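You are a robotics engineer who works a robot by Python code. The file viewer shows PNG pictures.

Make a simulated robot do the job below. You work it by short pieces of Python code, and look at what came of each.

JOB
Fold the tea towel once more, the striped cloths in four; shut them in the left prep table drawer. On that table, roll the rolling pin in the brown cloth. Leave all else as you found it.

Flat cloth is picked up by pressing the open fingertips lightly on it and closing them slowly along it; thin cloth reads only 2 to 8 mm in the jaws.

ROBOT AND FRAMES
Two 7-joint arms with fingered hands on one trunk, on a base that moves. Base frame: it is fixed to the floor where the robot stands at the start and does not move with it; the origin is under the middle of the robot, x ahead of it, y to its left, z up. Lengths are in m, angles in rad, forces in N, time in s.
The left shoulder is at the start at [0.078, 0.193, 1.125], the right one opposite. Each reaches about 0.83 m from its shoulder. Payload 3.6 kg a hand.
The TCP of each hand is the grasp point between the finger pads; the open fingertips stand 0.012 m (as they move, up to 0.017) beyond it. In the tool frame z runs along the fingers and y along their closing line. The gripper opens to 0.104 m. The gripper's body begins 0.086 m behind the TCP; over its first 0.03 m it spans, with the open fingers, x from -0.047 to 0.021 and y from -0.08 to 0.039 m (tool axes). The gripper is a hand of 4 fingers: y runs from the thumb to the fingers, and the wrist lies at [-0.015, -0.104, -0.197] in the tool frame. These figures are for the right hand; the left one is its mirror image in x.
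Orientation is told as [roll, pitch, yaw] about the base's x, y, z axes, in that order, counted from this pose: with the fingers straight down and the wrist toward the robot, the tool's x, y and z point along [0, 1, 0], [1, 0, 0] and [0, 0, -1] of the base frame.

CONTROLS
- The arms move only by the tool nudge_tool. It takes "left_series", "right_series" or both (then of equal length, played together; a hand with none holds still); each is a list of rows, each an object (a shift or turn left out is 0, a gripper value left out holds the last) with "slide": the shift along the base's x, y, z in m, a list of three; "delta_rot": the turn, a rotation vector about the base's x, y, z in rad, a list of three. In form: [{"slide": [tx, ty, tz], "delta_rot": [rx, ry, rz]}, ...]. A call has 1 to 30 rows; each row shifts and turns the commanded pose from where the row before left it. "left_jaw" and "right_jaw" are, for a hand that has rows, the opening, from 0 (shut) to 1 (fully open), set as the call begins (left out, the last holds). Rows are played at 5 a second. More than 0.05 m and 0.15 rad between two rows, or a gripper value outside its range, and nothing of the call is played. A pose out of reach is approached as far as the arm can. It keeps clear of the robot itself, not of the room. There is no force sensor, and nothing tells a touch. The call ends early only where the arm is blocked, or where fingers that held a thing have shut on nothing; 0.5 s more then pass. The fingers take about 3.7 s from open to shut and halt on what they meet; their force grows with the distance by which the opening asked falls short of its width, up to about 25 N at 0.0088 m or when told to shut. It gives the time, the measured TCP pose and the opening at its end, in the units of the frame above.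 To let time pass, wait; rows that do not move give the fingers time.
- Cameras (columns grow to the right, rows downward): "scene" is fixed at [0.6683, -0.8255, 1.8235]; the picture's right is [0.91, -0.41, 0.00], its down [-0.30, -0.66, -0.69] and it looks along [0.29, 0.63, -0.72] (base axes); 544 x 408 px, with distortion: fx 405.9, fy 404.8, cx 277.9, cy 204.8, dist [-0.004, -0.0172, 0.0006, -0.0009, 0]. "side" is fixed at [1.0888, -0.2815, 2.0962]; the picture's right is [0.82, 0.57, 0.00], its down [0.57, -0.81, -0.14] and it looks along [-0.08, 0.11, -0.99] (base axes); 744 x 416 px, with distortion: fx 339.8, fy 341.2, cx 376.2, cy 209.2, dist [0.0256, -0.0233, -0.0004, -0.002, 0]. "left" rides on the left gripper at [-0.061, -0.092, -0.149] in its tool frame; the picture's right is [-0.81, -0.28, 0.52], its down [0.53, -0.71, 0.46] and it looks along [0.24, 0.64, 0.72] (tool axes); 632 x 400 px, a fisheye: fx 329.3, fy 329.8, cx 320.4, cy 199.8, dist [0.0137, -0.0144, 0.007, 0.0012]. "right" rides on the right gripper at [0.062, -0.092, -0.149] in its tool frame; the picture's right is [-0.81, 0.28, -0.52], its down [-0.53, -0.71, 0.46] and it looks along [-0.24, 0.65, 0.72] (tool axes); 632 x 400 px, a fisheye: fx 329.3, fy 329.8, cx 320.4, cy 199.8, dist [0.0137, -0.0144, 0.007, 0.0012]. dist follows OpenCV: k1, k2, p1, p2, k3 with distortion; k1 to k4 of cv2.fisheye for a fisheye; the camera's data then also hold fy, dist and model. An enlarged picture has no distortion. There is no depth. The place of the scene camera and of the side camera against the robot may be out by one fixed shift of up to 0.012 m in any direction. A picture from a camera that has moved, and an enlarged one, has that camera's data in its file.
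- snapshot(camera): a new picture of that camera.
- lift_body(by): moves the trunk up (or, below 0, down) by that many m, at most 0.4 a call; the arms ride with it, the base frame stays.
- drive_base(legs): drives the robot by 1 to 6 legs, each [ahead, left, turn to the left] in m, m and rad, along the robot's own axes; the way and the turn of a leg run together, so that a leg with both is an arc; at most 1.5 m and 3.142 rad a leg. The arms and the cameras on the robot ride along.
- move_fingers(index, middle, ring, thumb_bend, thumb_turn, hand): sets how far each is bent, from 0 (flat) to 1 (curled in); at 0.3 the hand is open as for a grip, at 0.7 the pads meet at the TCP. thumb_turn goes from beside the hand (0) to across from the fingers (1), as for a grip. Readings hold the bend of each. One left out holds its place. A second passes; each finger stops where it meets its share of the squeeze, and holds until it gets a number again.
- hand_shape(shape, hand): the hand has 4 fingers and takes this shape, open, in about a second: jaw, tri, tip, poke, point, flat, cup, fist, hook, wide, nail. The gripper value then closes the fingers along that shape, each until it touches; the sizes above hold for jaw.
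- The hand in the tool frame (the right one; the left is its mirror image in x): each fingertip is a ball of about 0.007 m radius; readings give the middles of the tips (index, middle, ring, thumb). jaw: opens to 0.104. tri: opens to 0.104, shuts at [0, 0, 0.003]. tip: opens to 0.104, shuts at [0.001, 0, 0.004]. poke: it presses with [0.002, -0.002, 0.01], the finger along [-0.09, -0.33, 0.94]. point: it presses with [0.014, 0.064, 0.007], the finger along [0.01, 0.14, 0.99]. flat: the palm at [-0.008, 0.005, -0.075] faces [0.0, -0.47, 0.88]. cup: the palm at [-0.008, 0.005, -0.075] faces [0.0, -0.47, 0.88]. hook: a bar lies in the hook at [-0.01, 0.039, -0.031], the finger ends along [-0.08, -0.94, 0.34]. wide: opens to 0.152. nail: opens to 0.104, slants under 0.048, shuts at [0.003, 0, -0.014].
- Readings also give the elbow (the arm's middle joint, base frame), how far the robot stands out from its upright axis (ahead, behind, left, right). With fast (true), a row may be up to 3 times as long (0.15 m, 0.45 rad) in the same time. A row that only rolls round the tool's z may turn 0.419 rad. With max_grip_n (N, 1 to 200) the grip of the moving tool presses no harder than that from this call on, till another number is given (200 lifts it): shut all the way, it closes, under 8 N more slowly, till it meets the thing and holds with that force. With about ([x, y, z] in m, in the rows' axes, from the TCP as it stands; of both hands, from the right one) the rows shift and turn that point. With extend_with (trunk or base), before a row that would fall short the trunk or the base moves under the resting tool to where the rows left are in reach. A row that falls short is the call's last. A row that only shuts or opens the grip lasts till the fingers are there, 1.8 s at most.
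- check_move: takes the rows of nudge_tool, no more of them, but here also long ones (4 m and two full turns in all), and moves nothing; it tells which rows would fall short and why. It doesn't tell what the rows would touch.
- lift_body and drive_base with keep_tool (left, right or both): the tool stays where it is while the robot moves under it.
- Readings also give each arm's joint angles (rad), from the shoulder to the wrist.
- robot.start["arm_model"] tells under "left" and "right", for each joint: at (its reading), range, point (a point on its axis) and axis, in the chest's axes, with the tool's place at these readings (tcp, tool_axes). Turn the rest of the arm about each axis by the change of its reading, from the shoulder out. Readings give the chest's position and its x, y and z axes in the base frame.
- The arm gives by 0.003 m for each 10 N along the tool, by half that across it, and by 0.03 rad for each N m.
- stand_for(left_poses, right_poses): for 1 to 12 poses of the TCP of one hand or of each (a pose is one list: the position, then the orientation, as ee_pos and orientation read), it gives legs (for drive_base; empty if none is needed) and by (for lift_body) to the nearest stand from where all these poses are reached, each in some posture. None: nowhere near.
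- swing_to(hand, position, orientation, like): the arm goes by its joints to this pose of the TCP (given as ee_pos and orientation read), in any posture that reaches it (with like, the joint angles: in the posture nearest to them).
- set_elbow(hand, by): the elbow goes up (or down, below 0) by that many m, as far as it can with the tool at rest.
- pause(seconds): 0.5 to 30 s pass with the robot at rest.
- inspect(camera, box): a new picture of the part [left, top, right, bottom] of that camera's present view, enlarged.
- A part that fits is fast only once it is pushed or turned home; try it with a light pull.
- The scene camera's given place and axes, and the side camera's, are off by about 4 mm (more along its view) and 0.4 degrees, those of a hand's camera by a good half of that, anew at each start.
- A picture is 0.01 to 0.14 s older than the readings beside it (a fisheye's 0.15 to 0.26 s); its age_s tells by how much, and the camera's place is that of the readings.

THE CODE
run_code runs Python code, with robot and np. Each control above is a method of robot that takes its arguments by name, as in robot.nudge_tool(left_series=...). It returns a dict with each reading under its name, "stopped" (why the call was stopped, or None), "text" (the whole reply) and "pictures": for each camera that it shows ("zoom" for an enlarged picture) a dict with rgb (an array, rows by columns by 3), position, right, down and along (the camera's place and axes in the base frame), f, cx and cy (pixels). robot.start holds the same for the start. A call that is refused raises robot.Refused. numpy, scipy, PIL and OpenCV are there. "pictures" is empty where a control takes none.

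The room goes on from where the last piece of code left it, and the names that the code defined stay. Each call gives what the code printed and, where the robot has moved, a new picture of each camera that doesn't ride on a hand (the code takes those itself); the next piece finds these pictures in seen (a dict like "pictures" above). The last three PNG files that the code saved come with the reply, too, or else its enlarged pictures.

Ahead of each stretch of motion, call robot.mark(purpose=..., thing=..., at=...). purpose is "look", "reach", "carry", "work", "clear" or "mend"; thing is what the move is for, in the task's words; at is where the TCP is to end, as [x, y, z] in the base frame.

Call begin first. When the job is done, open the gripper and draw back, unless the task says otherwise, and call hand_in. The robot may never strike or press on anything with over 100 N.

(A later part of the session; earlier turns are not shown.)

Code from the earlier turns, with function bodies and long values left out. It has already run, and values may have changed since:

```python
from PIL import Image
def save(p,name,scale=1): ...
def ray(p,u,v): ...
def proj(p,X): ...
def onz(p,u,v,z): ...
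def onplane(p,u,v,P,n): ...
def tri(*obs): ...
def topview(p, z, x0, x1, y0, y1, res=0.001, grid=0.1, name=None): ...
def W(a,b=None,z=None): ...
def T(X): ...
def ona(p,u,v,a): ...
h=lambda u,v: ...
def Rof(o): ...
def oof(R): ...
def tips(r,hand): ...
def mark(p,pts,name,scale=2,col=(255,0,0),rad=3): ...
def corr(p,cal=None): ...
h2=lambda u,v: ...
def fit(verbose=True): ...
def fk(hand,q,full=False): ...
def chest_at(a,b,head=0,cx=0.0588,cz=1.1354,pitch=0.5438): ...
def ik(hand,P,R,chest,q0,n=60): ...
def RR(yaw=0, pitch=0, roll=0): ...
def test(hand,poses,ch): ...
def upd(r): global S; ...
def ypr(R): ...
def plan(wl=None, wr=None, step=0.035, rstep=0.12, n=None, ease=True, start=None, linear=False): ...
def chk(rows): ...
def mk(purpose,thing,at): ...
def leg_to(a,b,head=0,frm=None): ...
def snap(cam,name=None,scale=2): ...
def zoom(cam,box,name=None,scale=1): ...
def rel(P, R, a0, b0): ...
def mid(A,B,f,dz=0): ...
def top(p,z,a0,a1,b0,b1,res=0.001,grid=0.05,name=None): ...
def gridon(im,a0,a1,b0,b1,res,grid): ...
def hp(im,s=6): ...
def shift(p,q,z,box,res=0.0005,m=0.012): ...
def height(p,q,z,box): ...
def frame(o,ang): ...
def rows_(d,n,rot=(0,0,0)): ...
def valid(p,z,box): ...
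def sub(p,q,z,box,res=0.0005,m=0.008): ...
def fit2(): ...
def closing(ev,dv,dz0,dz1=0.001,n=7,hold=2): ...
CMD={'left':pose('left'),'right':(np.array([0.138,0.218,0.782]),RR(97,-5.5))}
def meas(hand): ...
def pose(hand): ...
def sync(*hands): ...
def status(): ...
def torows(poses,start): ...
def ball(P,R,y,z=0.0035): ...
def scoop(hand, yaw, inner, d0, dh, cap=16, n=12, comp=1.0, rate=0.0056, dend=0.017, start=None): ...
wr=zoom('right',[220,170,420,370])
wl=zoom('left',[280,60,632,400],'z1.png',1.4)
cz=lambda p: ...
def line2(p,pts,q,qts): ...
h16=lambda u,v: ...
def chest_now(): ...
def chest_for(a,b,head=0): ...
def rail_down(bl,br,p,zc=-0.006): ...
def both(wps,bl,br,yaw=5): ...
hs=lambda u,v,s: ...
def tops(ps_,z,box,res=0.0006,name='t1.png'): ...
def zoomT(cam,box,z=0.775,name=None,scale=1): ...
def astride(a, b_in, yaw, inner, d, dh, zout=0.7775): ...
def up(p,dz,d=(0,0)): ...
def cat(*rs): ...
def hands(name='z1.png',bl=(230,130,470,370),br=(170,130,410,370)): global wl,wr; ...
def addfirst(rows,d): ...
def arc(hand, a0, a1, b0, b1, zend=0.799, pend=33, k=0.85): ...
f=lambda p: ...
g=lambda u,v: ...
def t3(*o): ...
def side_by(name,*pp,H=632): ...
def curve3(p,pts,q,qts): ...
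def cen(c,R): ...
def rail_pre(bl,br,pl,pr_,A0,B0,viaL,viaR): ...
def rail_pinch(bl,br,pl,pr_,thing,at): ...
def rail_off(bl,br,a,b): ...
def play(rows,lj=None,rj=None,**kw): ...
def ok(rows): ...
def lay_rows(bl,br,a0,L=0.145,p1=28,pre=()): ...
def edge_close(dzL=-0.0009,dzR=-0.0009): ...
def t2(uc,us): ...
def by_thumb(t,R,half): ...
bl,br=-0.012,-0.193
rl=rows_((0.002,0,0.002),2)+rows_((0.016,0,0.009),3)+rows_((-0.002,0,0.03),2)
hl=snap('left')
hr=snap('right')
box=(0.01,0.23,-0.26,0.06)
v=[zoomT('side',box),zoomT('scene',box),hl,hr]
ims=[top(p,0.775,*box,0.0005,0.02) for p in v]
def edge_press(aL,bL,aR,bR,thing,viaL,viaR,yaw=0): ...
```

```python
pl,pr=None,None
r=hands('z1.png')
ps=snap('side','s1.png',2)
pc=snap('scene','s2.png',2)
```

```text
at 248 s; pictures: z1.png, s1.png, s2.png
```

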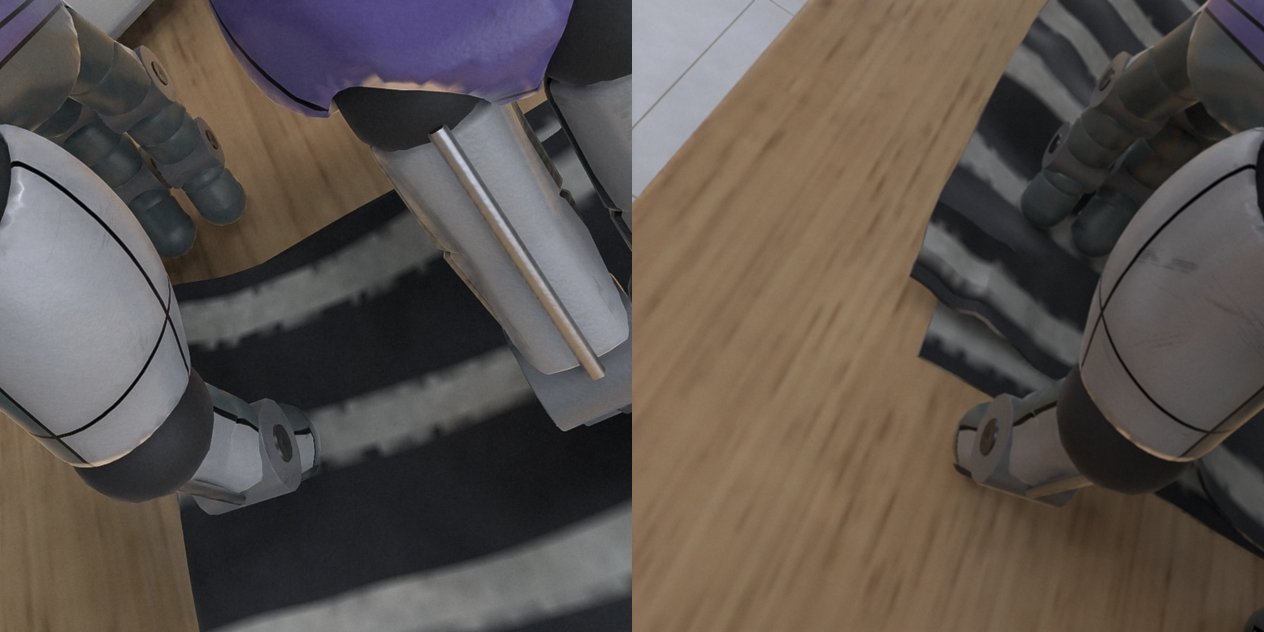

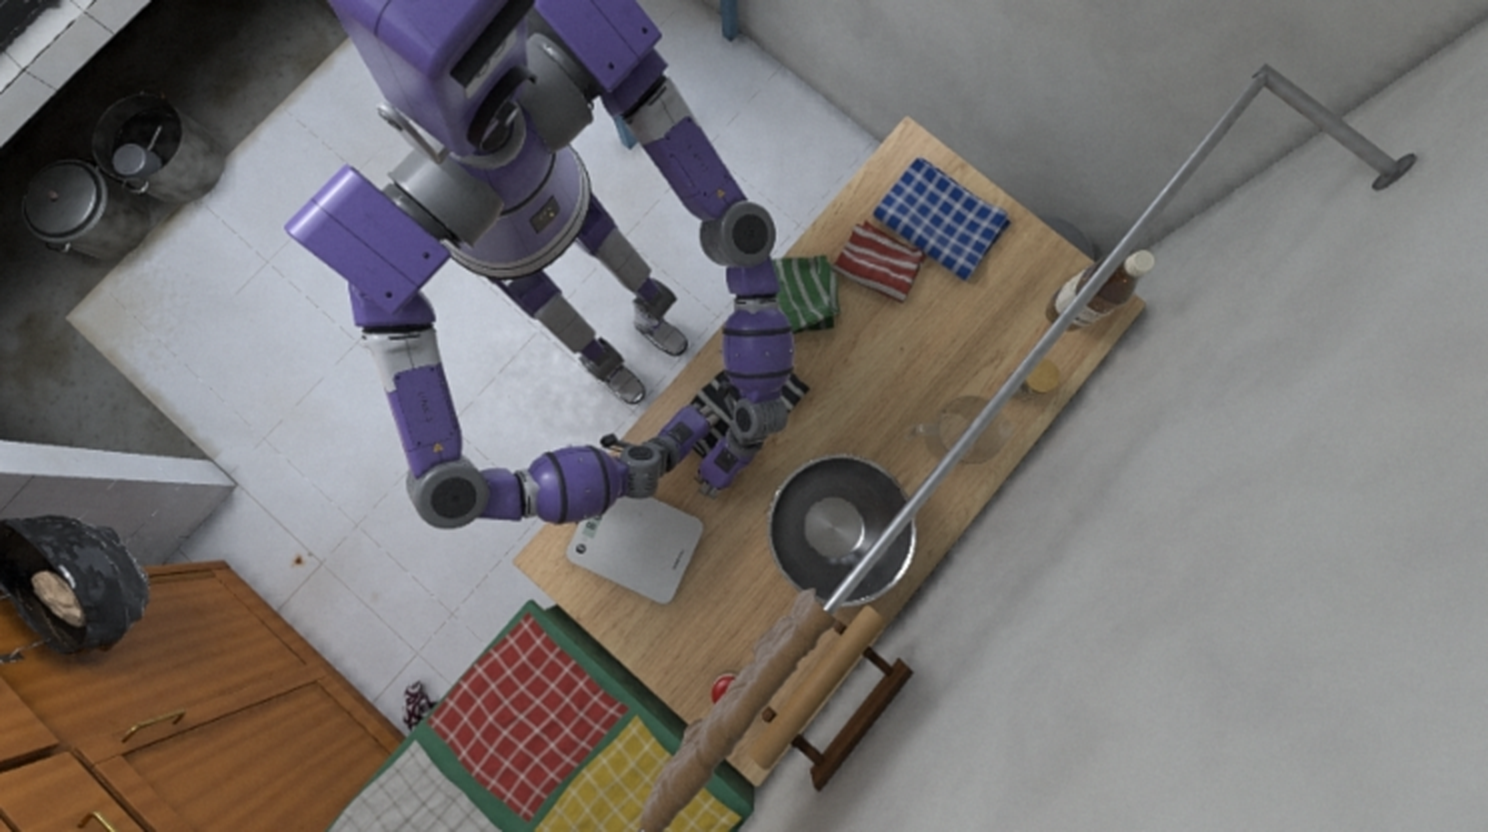

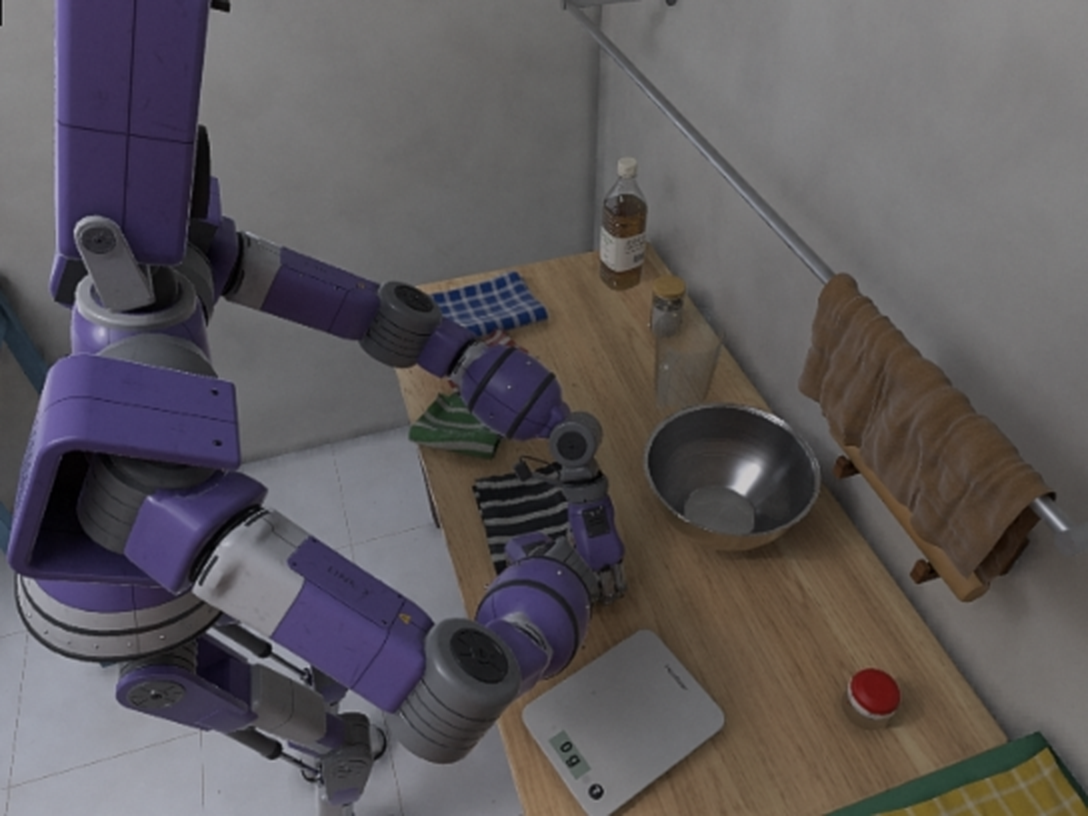

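```python
ps=snap('scene'); pd=snap('side')
mk('work','black striped cloth',(0.176,0.0,0.80))
f=lambda dz: rows_((0,0.002,dz),1)+rows_((0,0.016,0),8)+rows_((0,0,0.0004),2)
r=play({'left':f(-0.0005),'right':f(-0.0003)},lj=0,rj=0); status()
hands('z1.png')
```

```text
left [ 0.1762 -0.1902  0.7831] [-89.9   1.    0.1] dev mm [ 0.2 -1.7  3. ] w 0.0 q [ 1.26  0.07 -1.55  0.82  1.74 -0.77 -1.08] tips y [5, 3, -1, -12]
right [ 0.0841 -0.1796  0.7835] [90.  -1.  -0.2] dev mm [ 1.1 -0.1  2.9] w 0.0 q [ 1.28  0.72 -1.76  1.55  1.78 -0.56 -1.08] tips y [6, 6, 2, -8]
base [-0.3002 -0.0964] 0.005 chest z 1.2816 t 251.1
at 251 s; pictures: scene, side, z1.png
```

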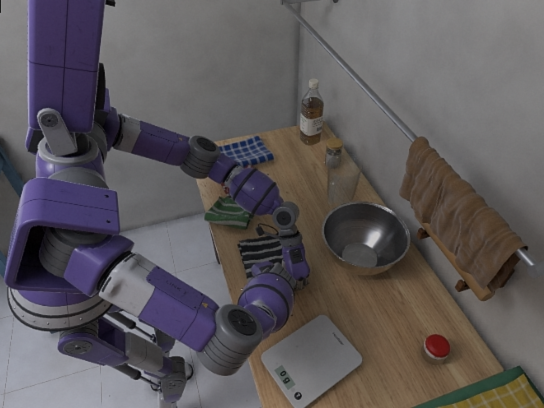

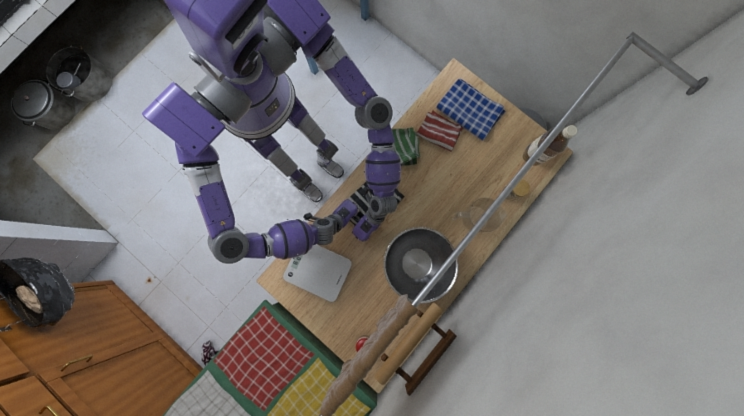

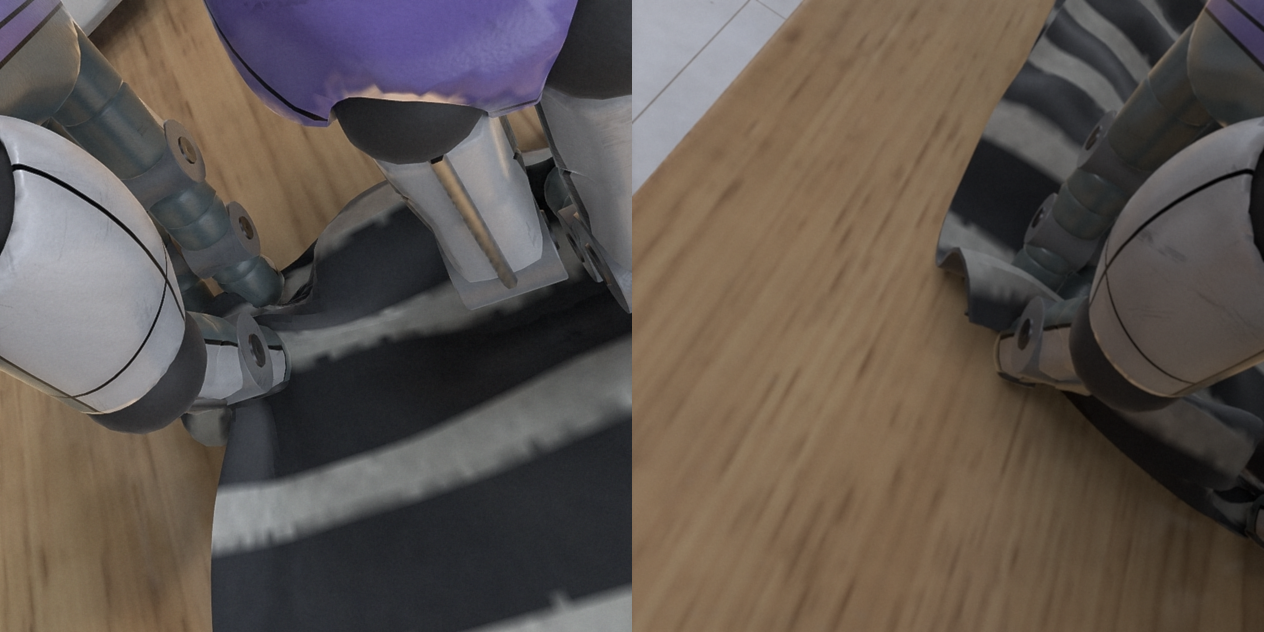

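```python
rl=rows_((0,0.001,0.006),1)+rows_((0,0.003,0.012),1)+rows_((0,0.012,0.032),2)+rows_((0,0.005,0.008),1)
r=play({'left':rl,'right':rl}); status()
hands('z1.png',bl=(200,110,490,400),br=(150,110,440,400))
z=zoomT('scene',(0.0,0.26,-0.27,0.06),0.79,'z2.png',1)
```

```text
left [ 0.1761 -0.1681  0.8387] [-89.9   1.1   0.1] dev mm [ 0.1 -0.6  0.6] w 0.0 q [ 1.36  0.24 -1.57  1.13  1.67 -0.8  -0.88] tips y [4, 2, -1, -10]
right [ 0.0834 -0.1587  0.8393] [90.1 -0.9  0. ] dev mm [ 0.4 -0.2  0.7] w 0.0 q [ 1.43  0.75 -1.81  1.72  1.69 -0.58 -0.83] tips y [6, 6, 2, -8]
base [-0.3002 -0.0964] 0.005 chest z 1.2809 t 252.9
at 253 s; pictures: scene, side, z1.png, z2.png
```

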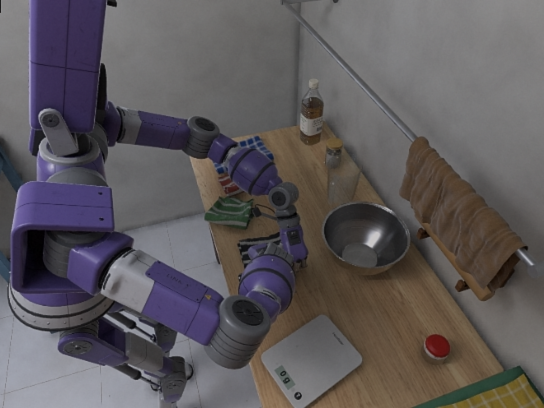

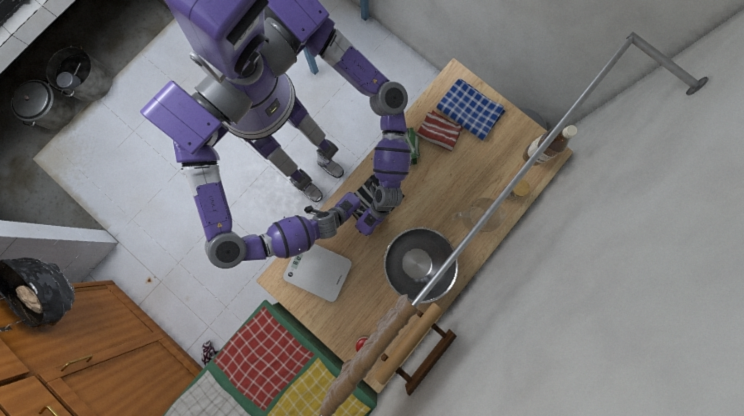

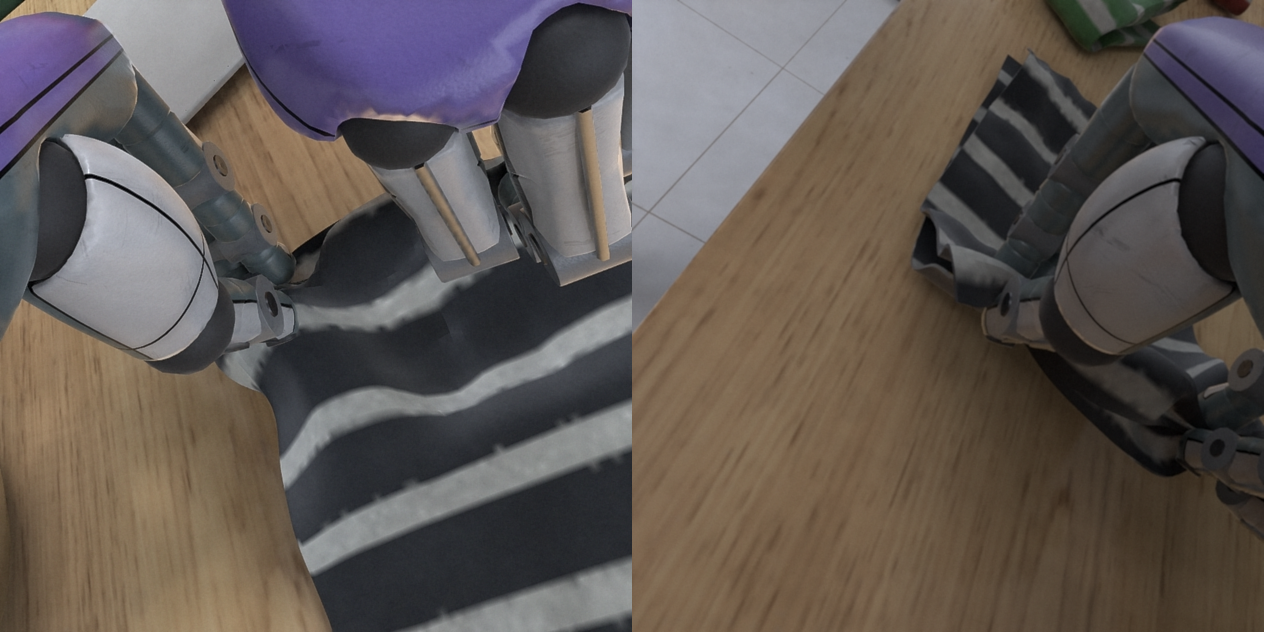

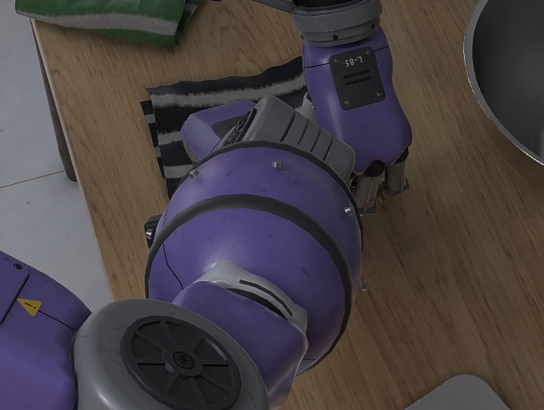

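```python
hands('z1.png',bl=(260,200,400,340),br=(250,190,400,340))
a=zoom('right',(250,110,440,300)); 
zs=zoomT('scene',(0.02,0.24,-0.06,0.07),0.775)
zd=zoomT('side',(0.02,0.24,-0.2,0.07),0.775)
tops([a,zs,zd],0.773,(0.0,0.26,-0.2,0.08),0.0005,'t1.png')
```

```text
at 253 s; pictures: z1.png, t1.png
```

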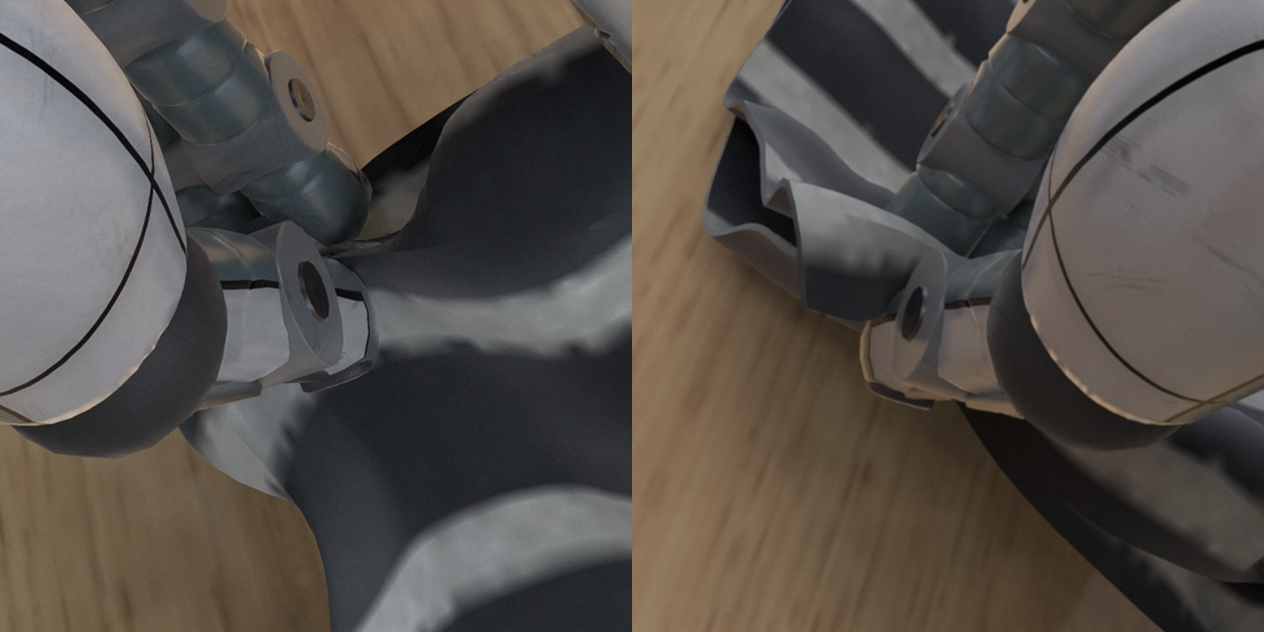

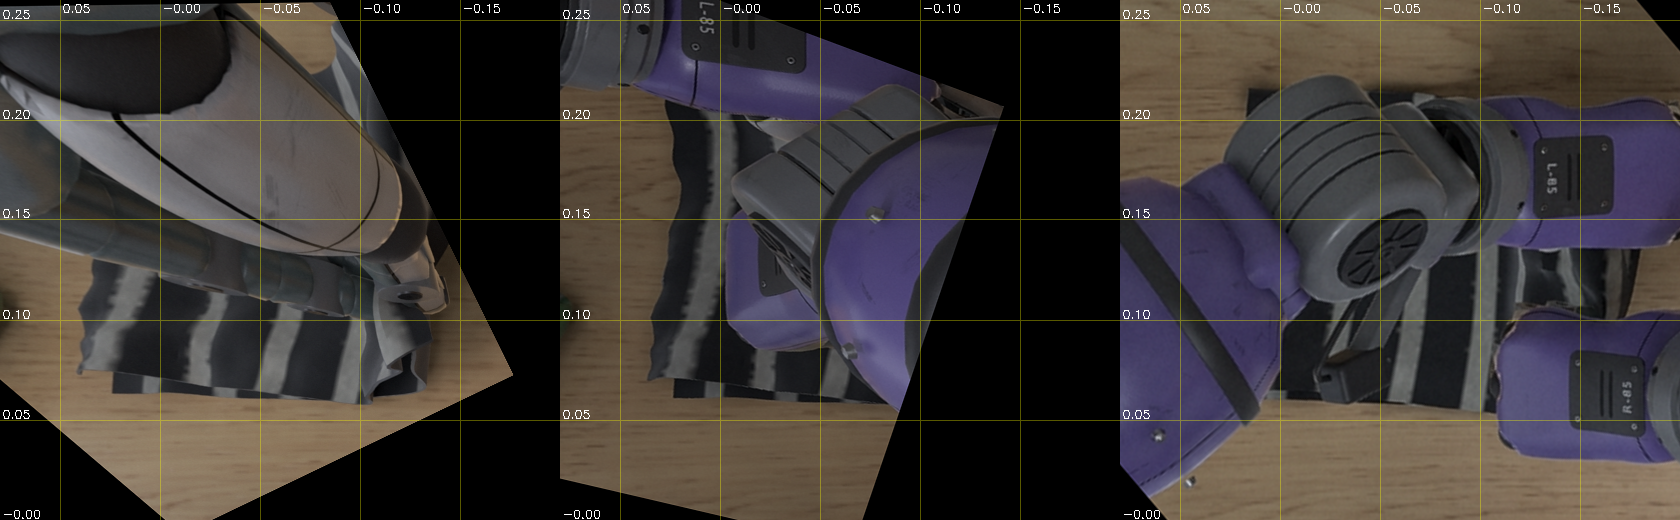

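```python
def arc2(hand,a0,a1,b1,pend=31):
    s=1 if hand=='right' else -1; P,R=pose(hand); p0=ypr(R)[1]; out=[]
    for f,z,pf in [(0.25,0.855,0.2),(0.5,0.858,0.45),(0.72,0.846,0.7),(0.89,0.825,0.9),(1,0.799,1)]:
        out.append(((a0+(a1-a0)*f,P[1]+(b1-P[1])*f,z),RR(90*s,p0+(s*pend-p0)*pf)))
    return out
rows=plan(arc2('left',0.176,0.183,-0.011),arc2('right',0.083,0.090,-0.005),step=0.015)
print(len(rows['left']))
if ok(rows):
    mk('work','black striped cloth',(0.183,-0.011,0.799))
    r=play(rows); status()
    hands('z1.png',bl=(200,110,490,400),br=(150,110,440,400))
    zs=zoomT('scene',(0.02,0.24,-0.15,0.08),0.78); zd=zoomT('side',(0.02,0.24,-0.15,0.08),0.78)
    side_by('z2.png',zs,zd)
    tops([wl,wr,zs,zd],0.775,(0.02,0.26,-0.14,0.08),0.0005,'t1.png')
```

```text
15
left [ 0.1828 -0.0116  0.7999] [-90.3 -30.9   0.1] dev mm [-0.2 -0.6  0.9] w 0.0 q [ 1.04  0.36 -1.03  0.53  2.29 -1.29 -2.04] tips y [4, 2, -1, -10]
right [ 0.0904 -0.0047  0.7993] [89.8 31.1  0.2] dev mm [0.4 0.3 0.3] w 0.0 q [ 1.43 -0.08 -1.89  1.11  1.34 -1.05 -0.26] tips y [6, 6, 2, -8]
base [-0.3002 -0.0964] 0.005 chest z 1.2825 t 256.4
scaled by 0.9659379766141332
at 256 s; pictures: scene, side, z1.png, z2.png, t1.png
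```

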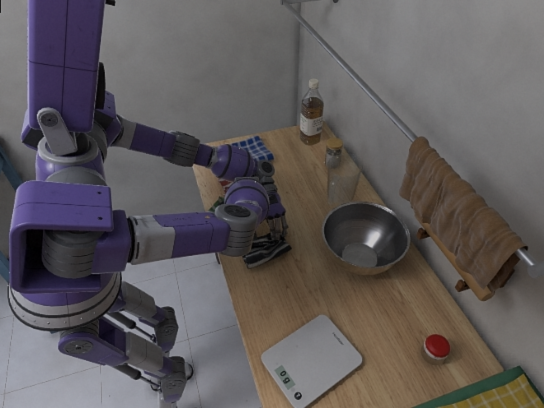

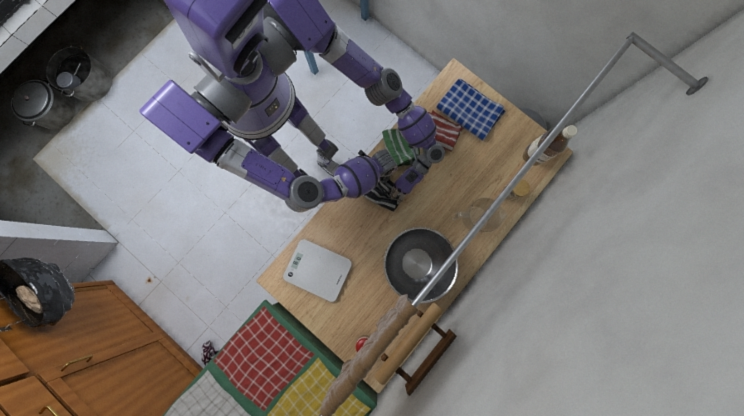

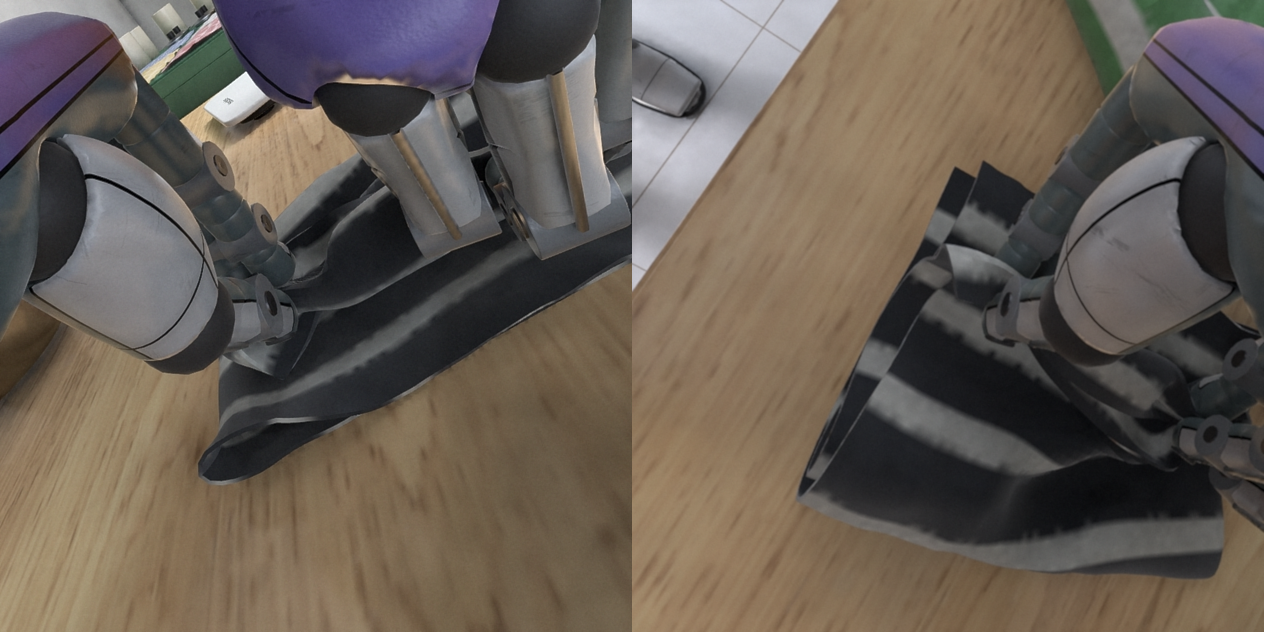

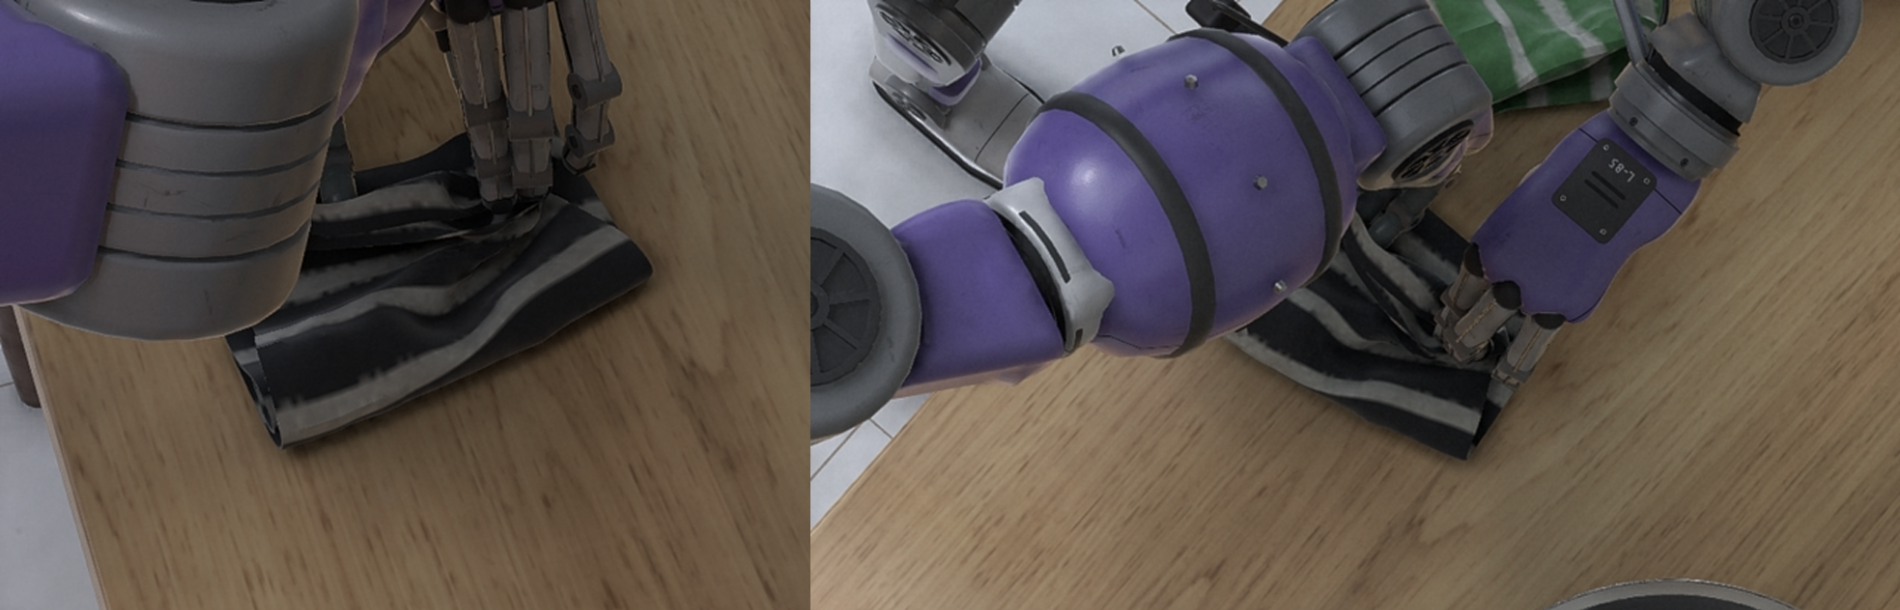

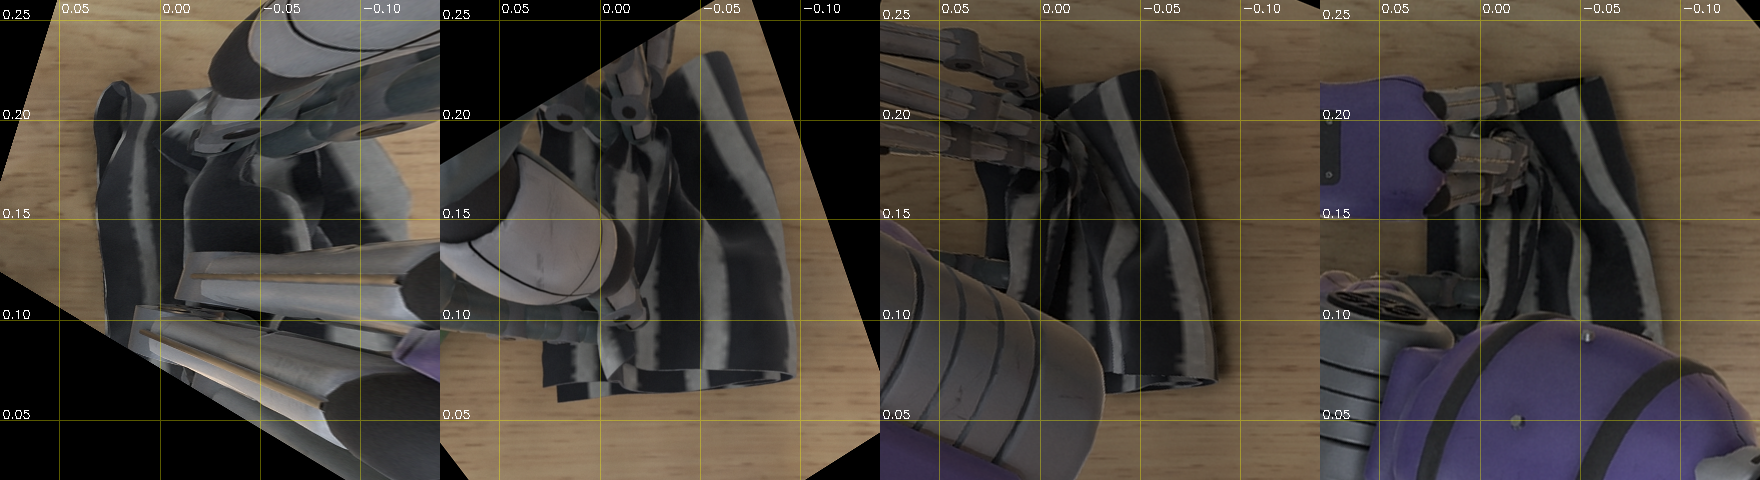

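```python
a=zoom('right',(330,280,460,400)); b=zoom('left',(270,190,430,340))
zs2=zoomT('scene',(0.13,0.24,-0.08,0.05),0.79); zd2=zoomT('side',(0.11,0.24,-0.09,0.05),0.79)
side_by('z1.png',a,b)
side_by('z2.png',zs2,zd2)
```

```text
scaled by 0.9659379766141332
at 256 s; pictures: z1.png, z2.png
```

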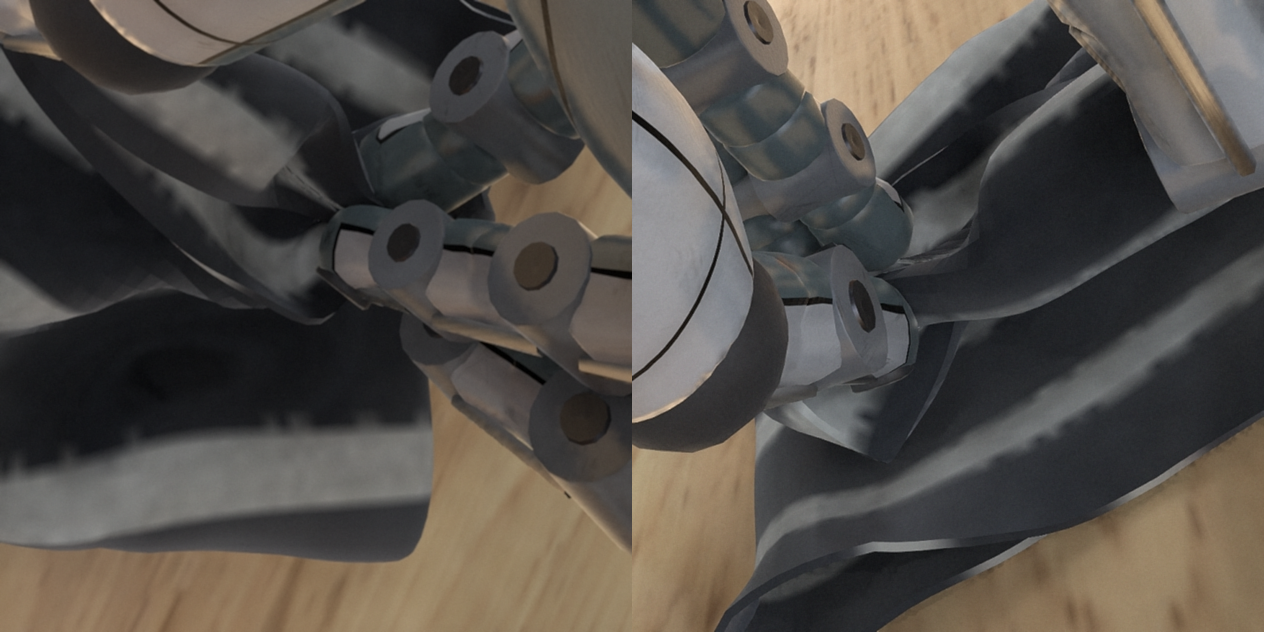

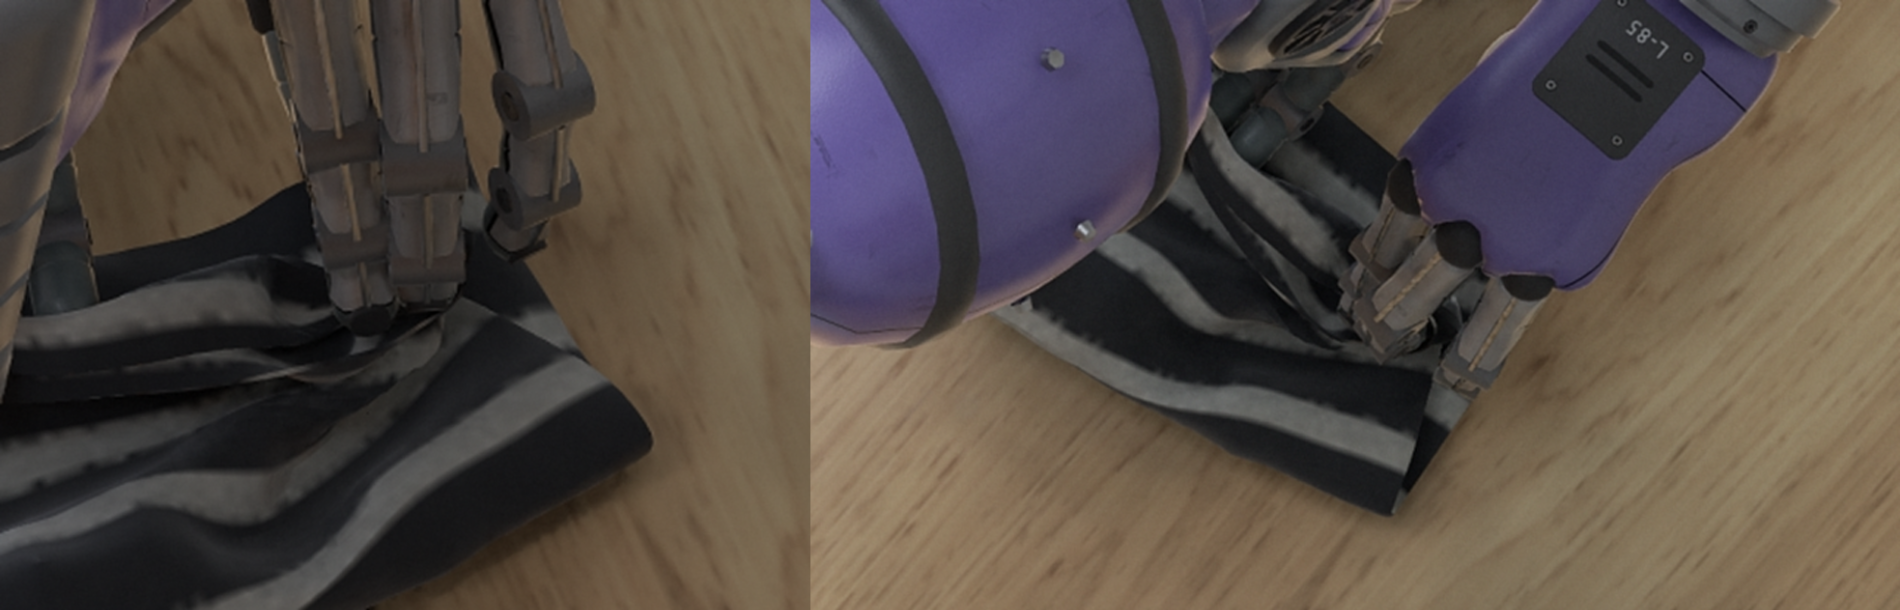

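```python
def path(hand,pts):
    s=1 if hand=='right' else -1
    return [((a,b,z),RR(90*s,s*p)) for a,b,z,p in pts]
wL=path('left',[(0.182,-0.04,0.835,25),(0.180,-0.085,0.855,15),(0.178,-0.125,0.845,8),(0.178,-0.14,0.835,6)])
wR=path('right',[(0.089,-0.033,0.832,25),(0.087,-0.075,0.85,15),(0.085,-0.112,0.845,8),(0.085,-0.125,0.838,6)])
rows=plan(wL,wR,step=0.018)
if ok(rows):
    mk('mend','black striped cloth',(0.178,-0.14,0.835))
    r=play(rows); status()
    hands('z1.png',bl=(200,110,490,400),br=(150,110,440,400))
    zs=zoomT('scene',(0.02,0.24,-0.18,0.08),0.78); zd=zoomT('side',(0.02,0.24,-0.18,0.08),0.78)
    side_by('z2.png',zs,zd)
```

```text
left [ 0.1779 -0.1403  0.8357] [-90.1  -5.9  -0.1] dev mm [-0.1 -0.3  0.7] w 0.0 q [ 1.28  0.34 -1.48  1.15  1.81 -0.79 -1.09] tips y [4, 2, -1, -10]
right [ 0.0851 -0.1249  0.8379] [90.2  6.2  0.1] dev mm [ 0.1  0.1 -0.1] w 0.0 q [ 1.38  0.61 -1.71  1.7   1.41 -0.75 -0.54] tips y [6, 6, 1, -8]
base [-0.3002 -0.0964] 0.005 chest z 1.2812 t 259.3
scaled by 0.9659379766141332
at 259 s; pictures: scene, side, z1.png, z2.png
```

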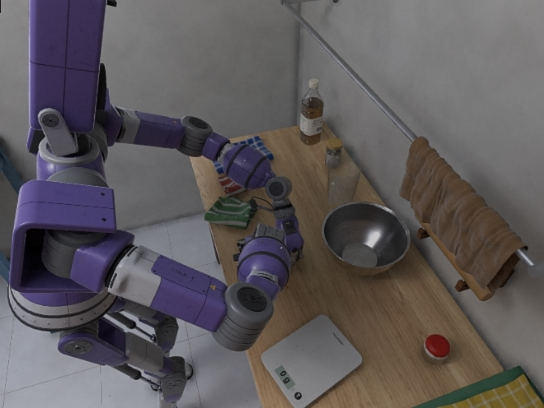

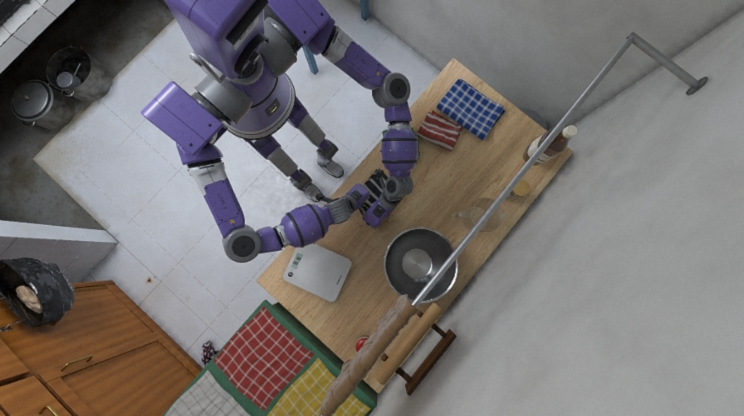

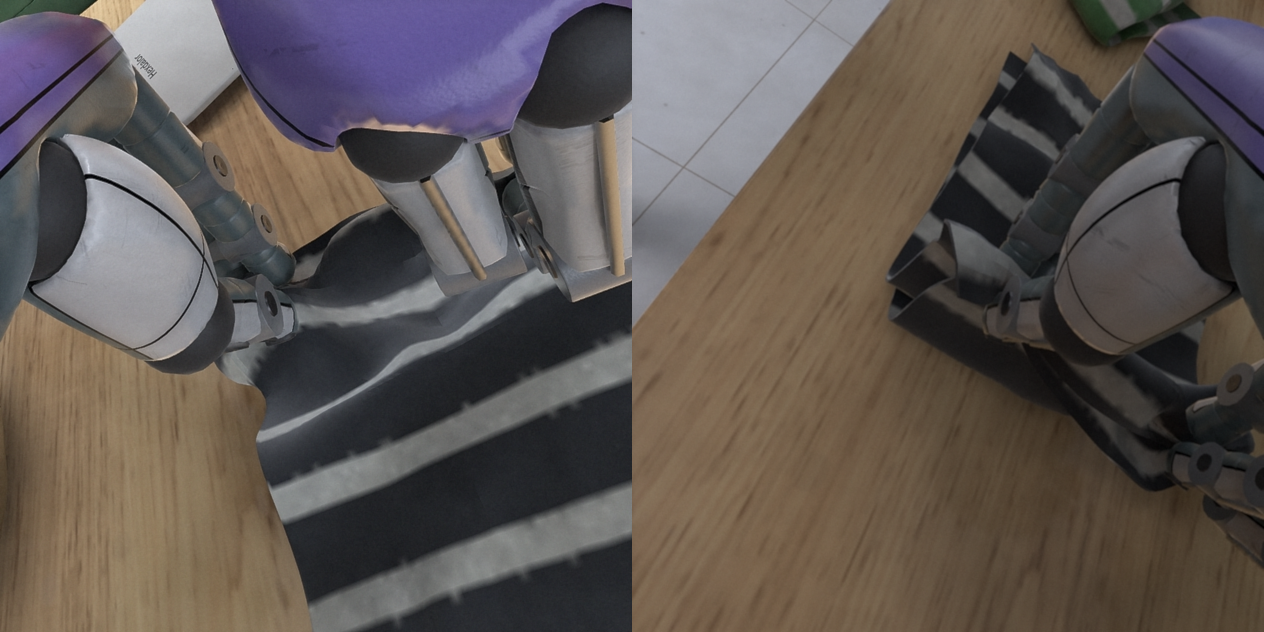

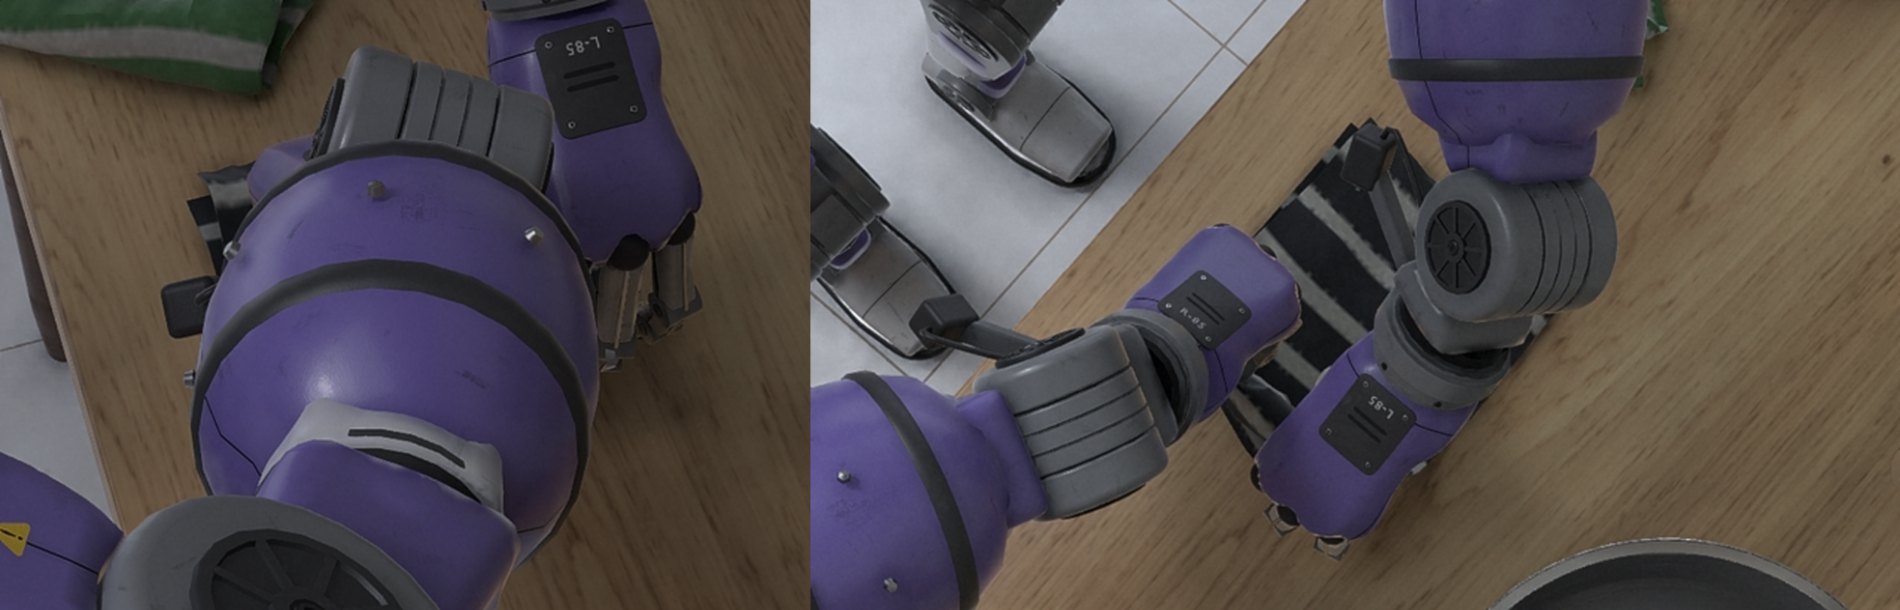

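```python
for uv in [(222,358),(240,385),(262,390),(258,440),(272,490),(284,522),(308,605)]:
    print(uv,np.round(ona(wl,*uv,0.207),3),np.round(T(onz(wl,*uv,0.775)),3))
for uv in [(258,320),(256,277),(315,219),(376,55),(402,45)]:
    print(uv,np.round(ona(wr,*uv,0.06),3),np.round(T(onz(wr,*uv,0.773)),3))
a=snap('left'); 
tops([a,wr],0.775,(0.02,0.26,-0.18,0.08),0.0005,'t1.png')
```

```text
(222, 358) [ 0.207 -0.138  0.813] [ 0.229 -0.163  0.775]
(240, 385) [ 0.207 -0.13   0.805] [ 0.223 -0.147  0.775]
(262, 390) [ 0.207 -0.133  0.789] [ 0.214 -0.141  0.775]
(258, 440) [ 0.207 -0.112  0.801] [ 0.221 -0.123  0.775]
(272, 490) [ 0.207 -0.096  0.799] [ 0.22  -0.105  0.775]
(284, 522) [ 0.207 -0.087  0.797] [ 0.218 -0.094  0.775]
(308, 605) [ 0.207 -0.066  0.794] [ 0.217 -0.069  0.775]
(258, 320) [ 0.06  -0.146  0.815] [ 0.069 -0.133  0.773]
(256, 277) [ 0.06  -0.118  0.773] [ 0.06  -0.118  0.773]
(315, 219) [ 0.06  -0.109  0.824] [ 0.071 -0.081  0.773]
(376, 55) [0.06  0.017 0.779] [0.061 0.024 0.773]
(402, 45) [ 0.06  -0.016  0.826] [0.071 0.042 0.773]
at 259 s; pictures: t1.png
```

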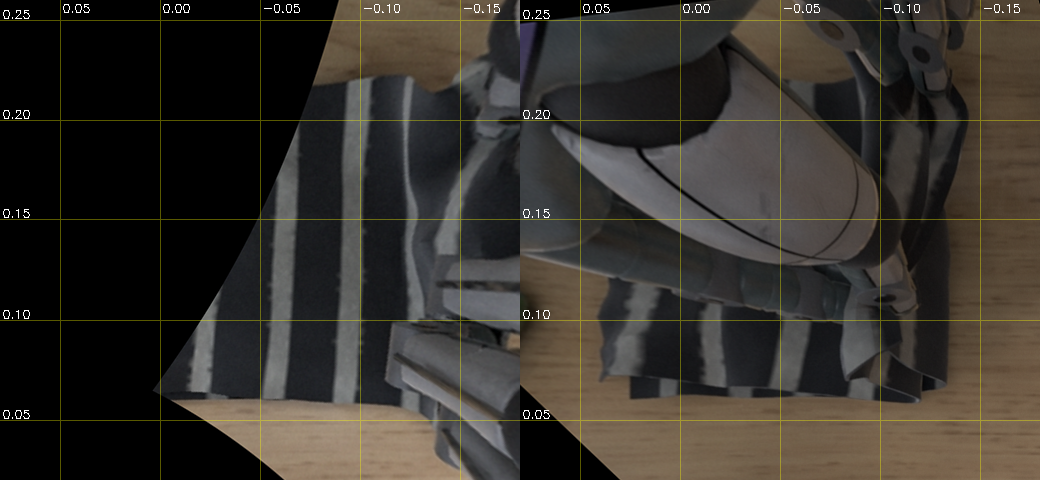

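```python
wL=path('left',[(0.180,-0.10,0.834,14),(0.182,-0.06,0.825,23),(0.184,-0.033,0.812,29),(0.185,-0.016,0.801,31)])
wR=path('right',[(0.087,-0.088,0.836,14),(0.089,-0.05,0.827,23),(0.090,-0.023,0.813,29),(0.090,-0.006,0.801,31)])
rows=plan(wL,wR,step=0.014)
if ok(rows):
    mk('work','black striped cloth',(0.185,-0.016,0.801))
    r=play(rows); status()
    hands('z1.png',bl=(200,110,490,400),br=(150,110,440,400))
    zs=zoomT('scene',(0.02,0.24,-0.15,0.08),0.78); zd=zoomT('side',(0.02,0.24,-0.15,0.08),0.78)
    side_by('z2.png',zs,zd)
    tops([wl,wr,zs,zd],0.775,(0.02,0.26,-0.14,0.08),0.0005,'t1.png')
```

```text
left [ 0.1852 -0.0166  0.8017] [-90.2 -30.8  -0.1] dev mm [ 0.2 -0.6  0.7] w 0.0 q [ 1.05  0.36 -1.04  0.55  2.3  -1.27 -2.02] tips y [5, 2, -1, -10]
right [ 0.0905 -0.0066  0.8011] [89.9 31.1  0.1] dev mm [ 0.5 -0.6  0.1] w 0.0 q [ 1.37 -0.05 -1.77  1.13  1.22 -1.13 -0.28] tips y [6, 6, 1, -8]
base [-0.3002 -0.0964] 0.005 chest z 1.2817 t 262.1
scaled by 0.9659379766141332
at 262 s; pictures: scene, side, z1.png, z2.png, t1.png
```

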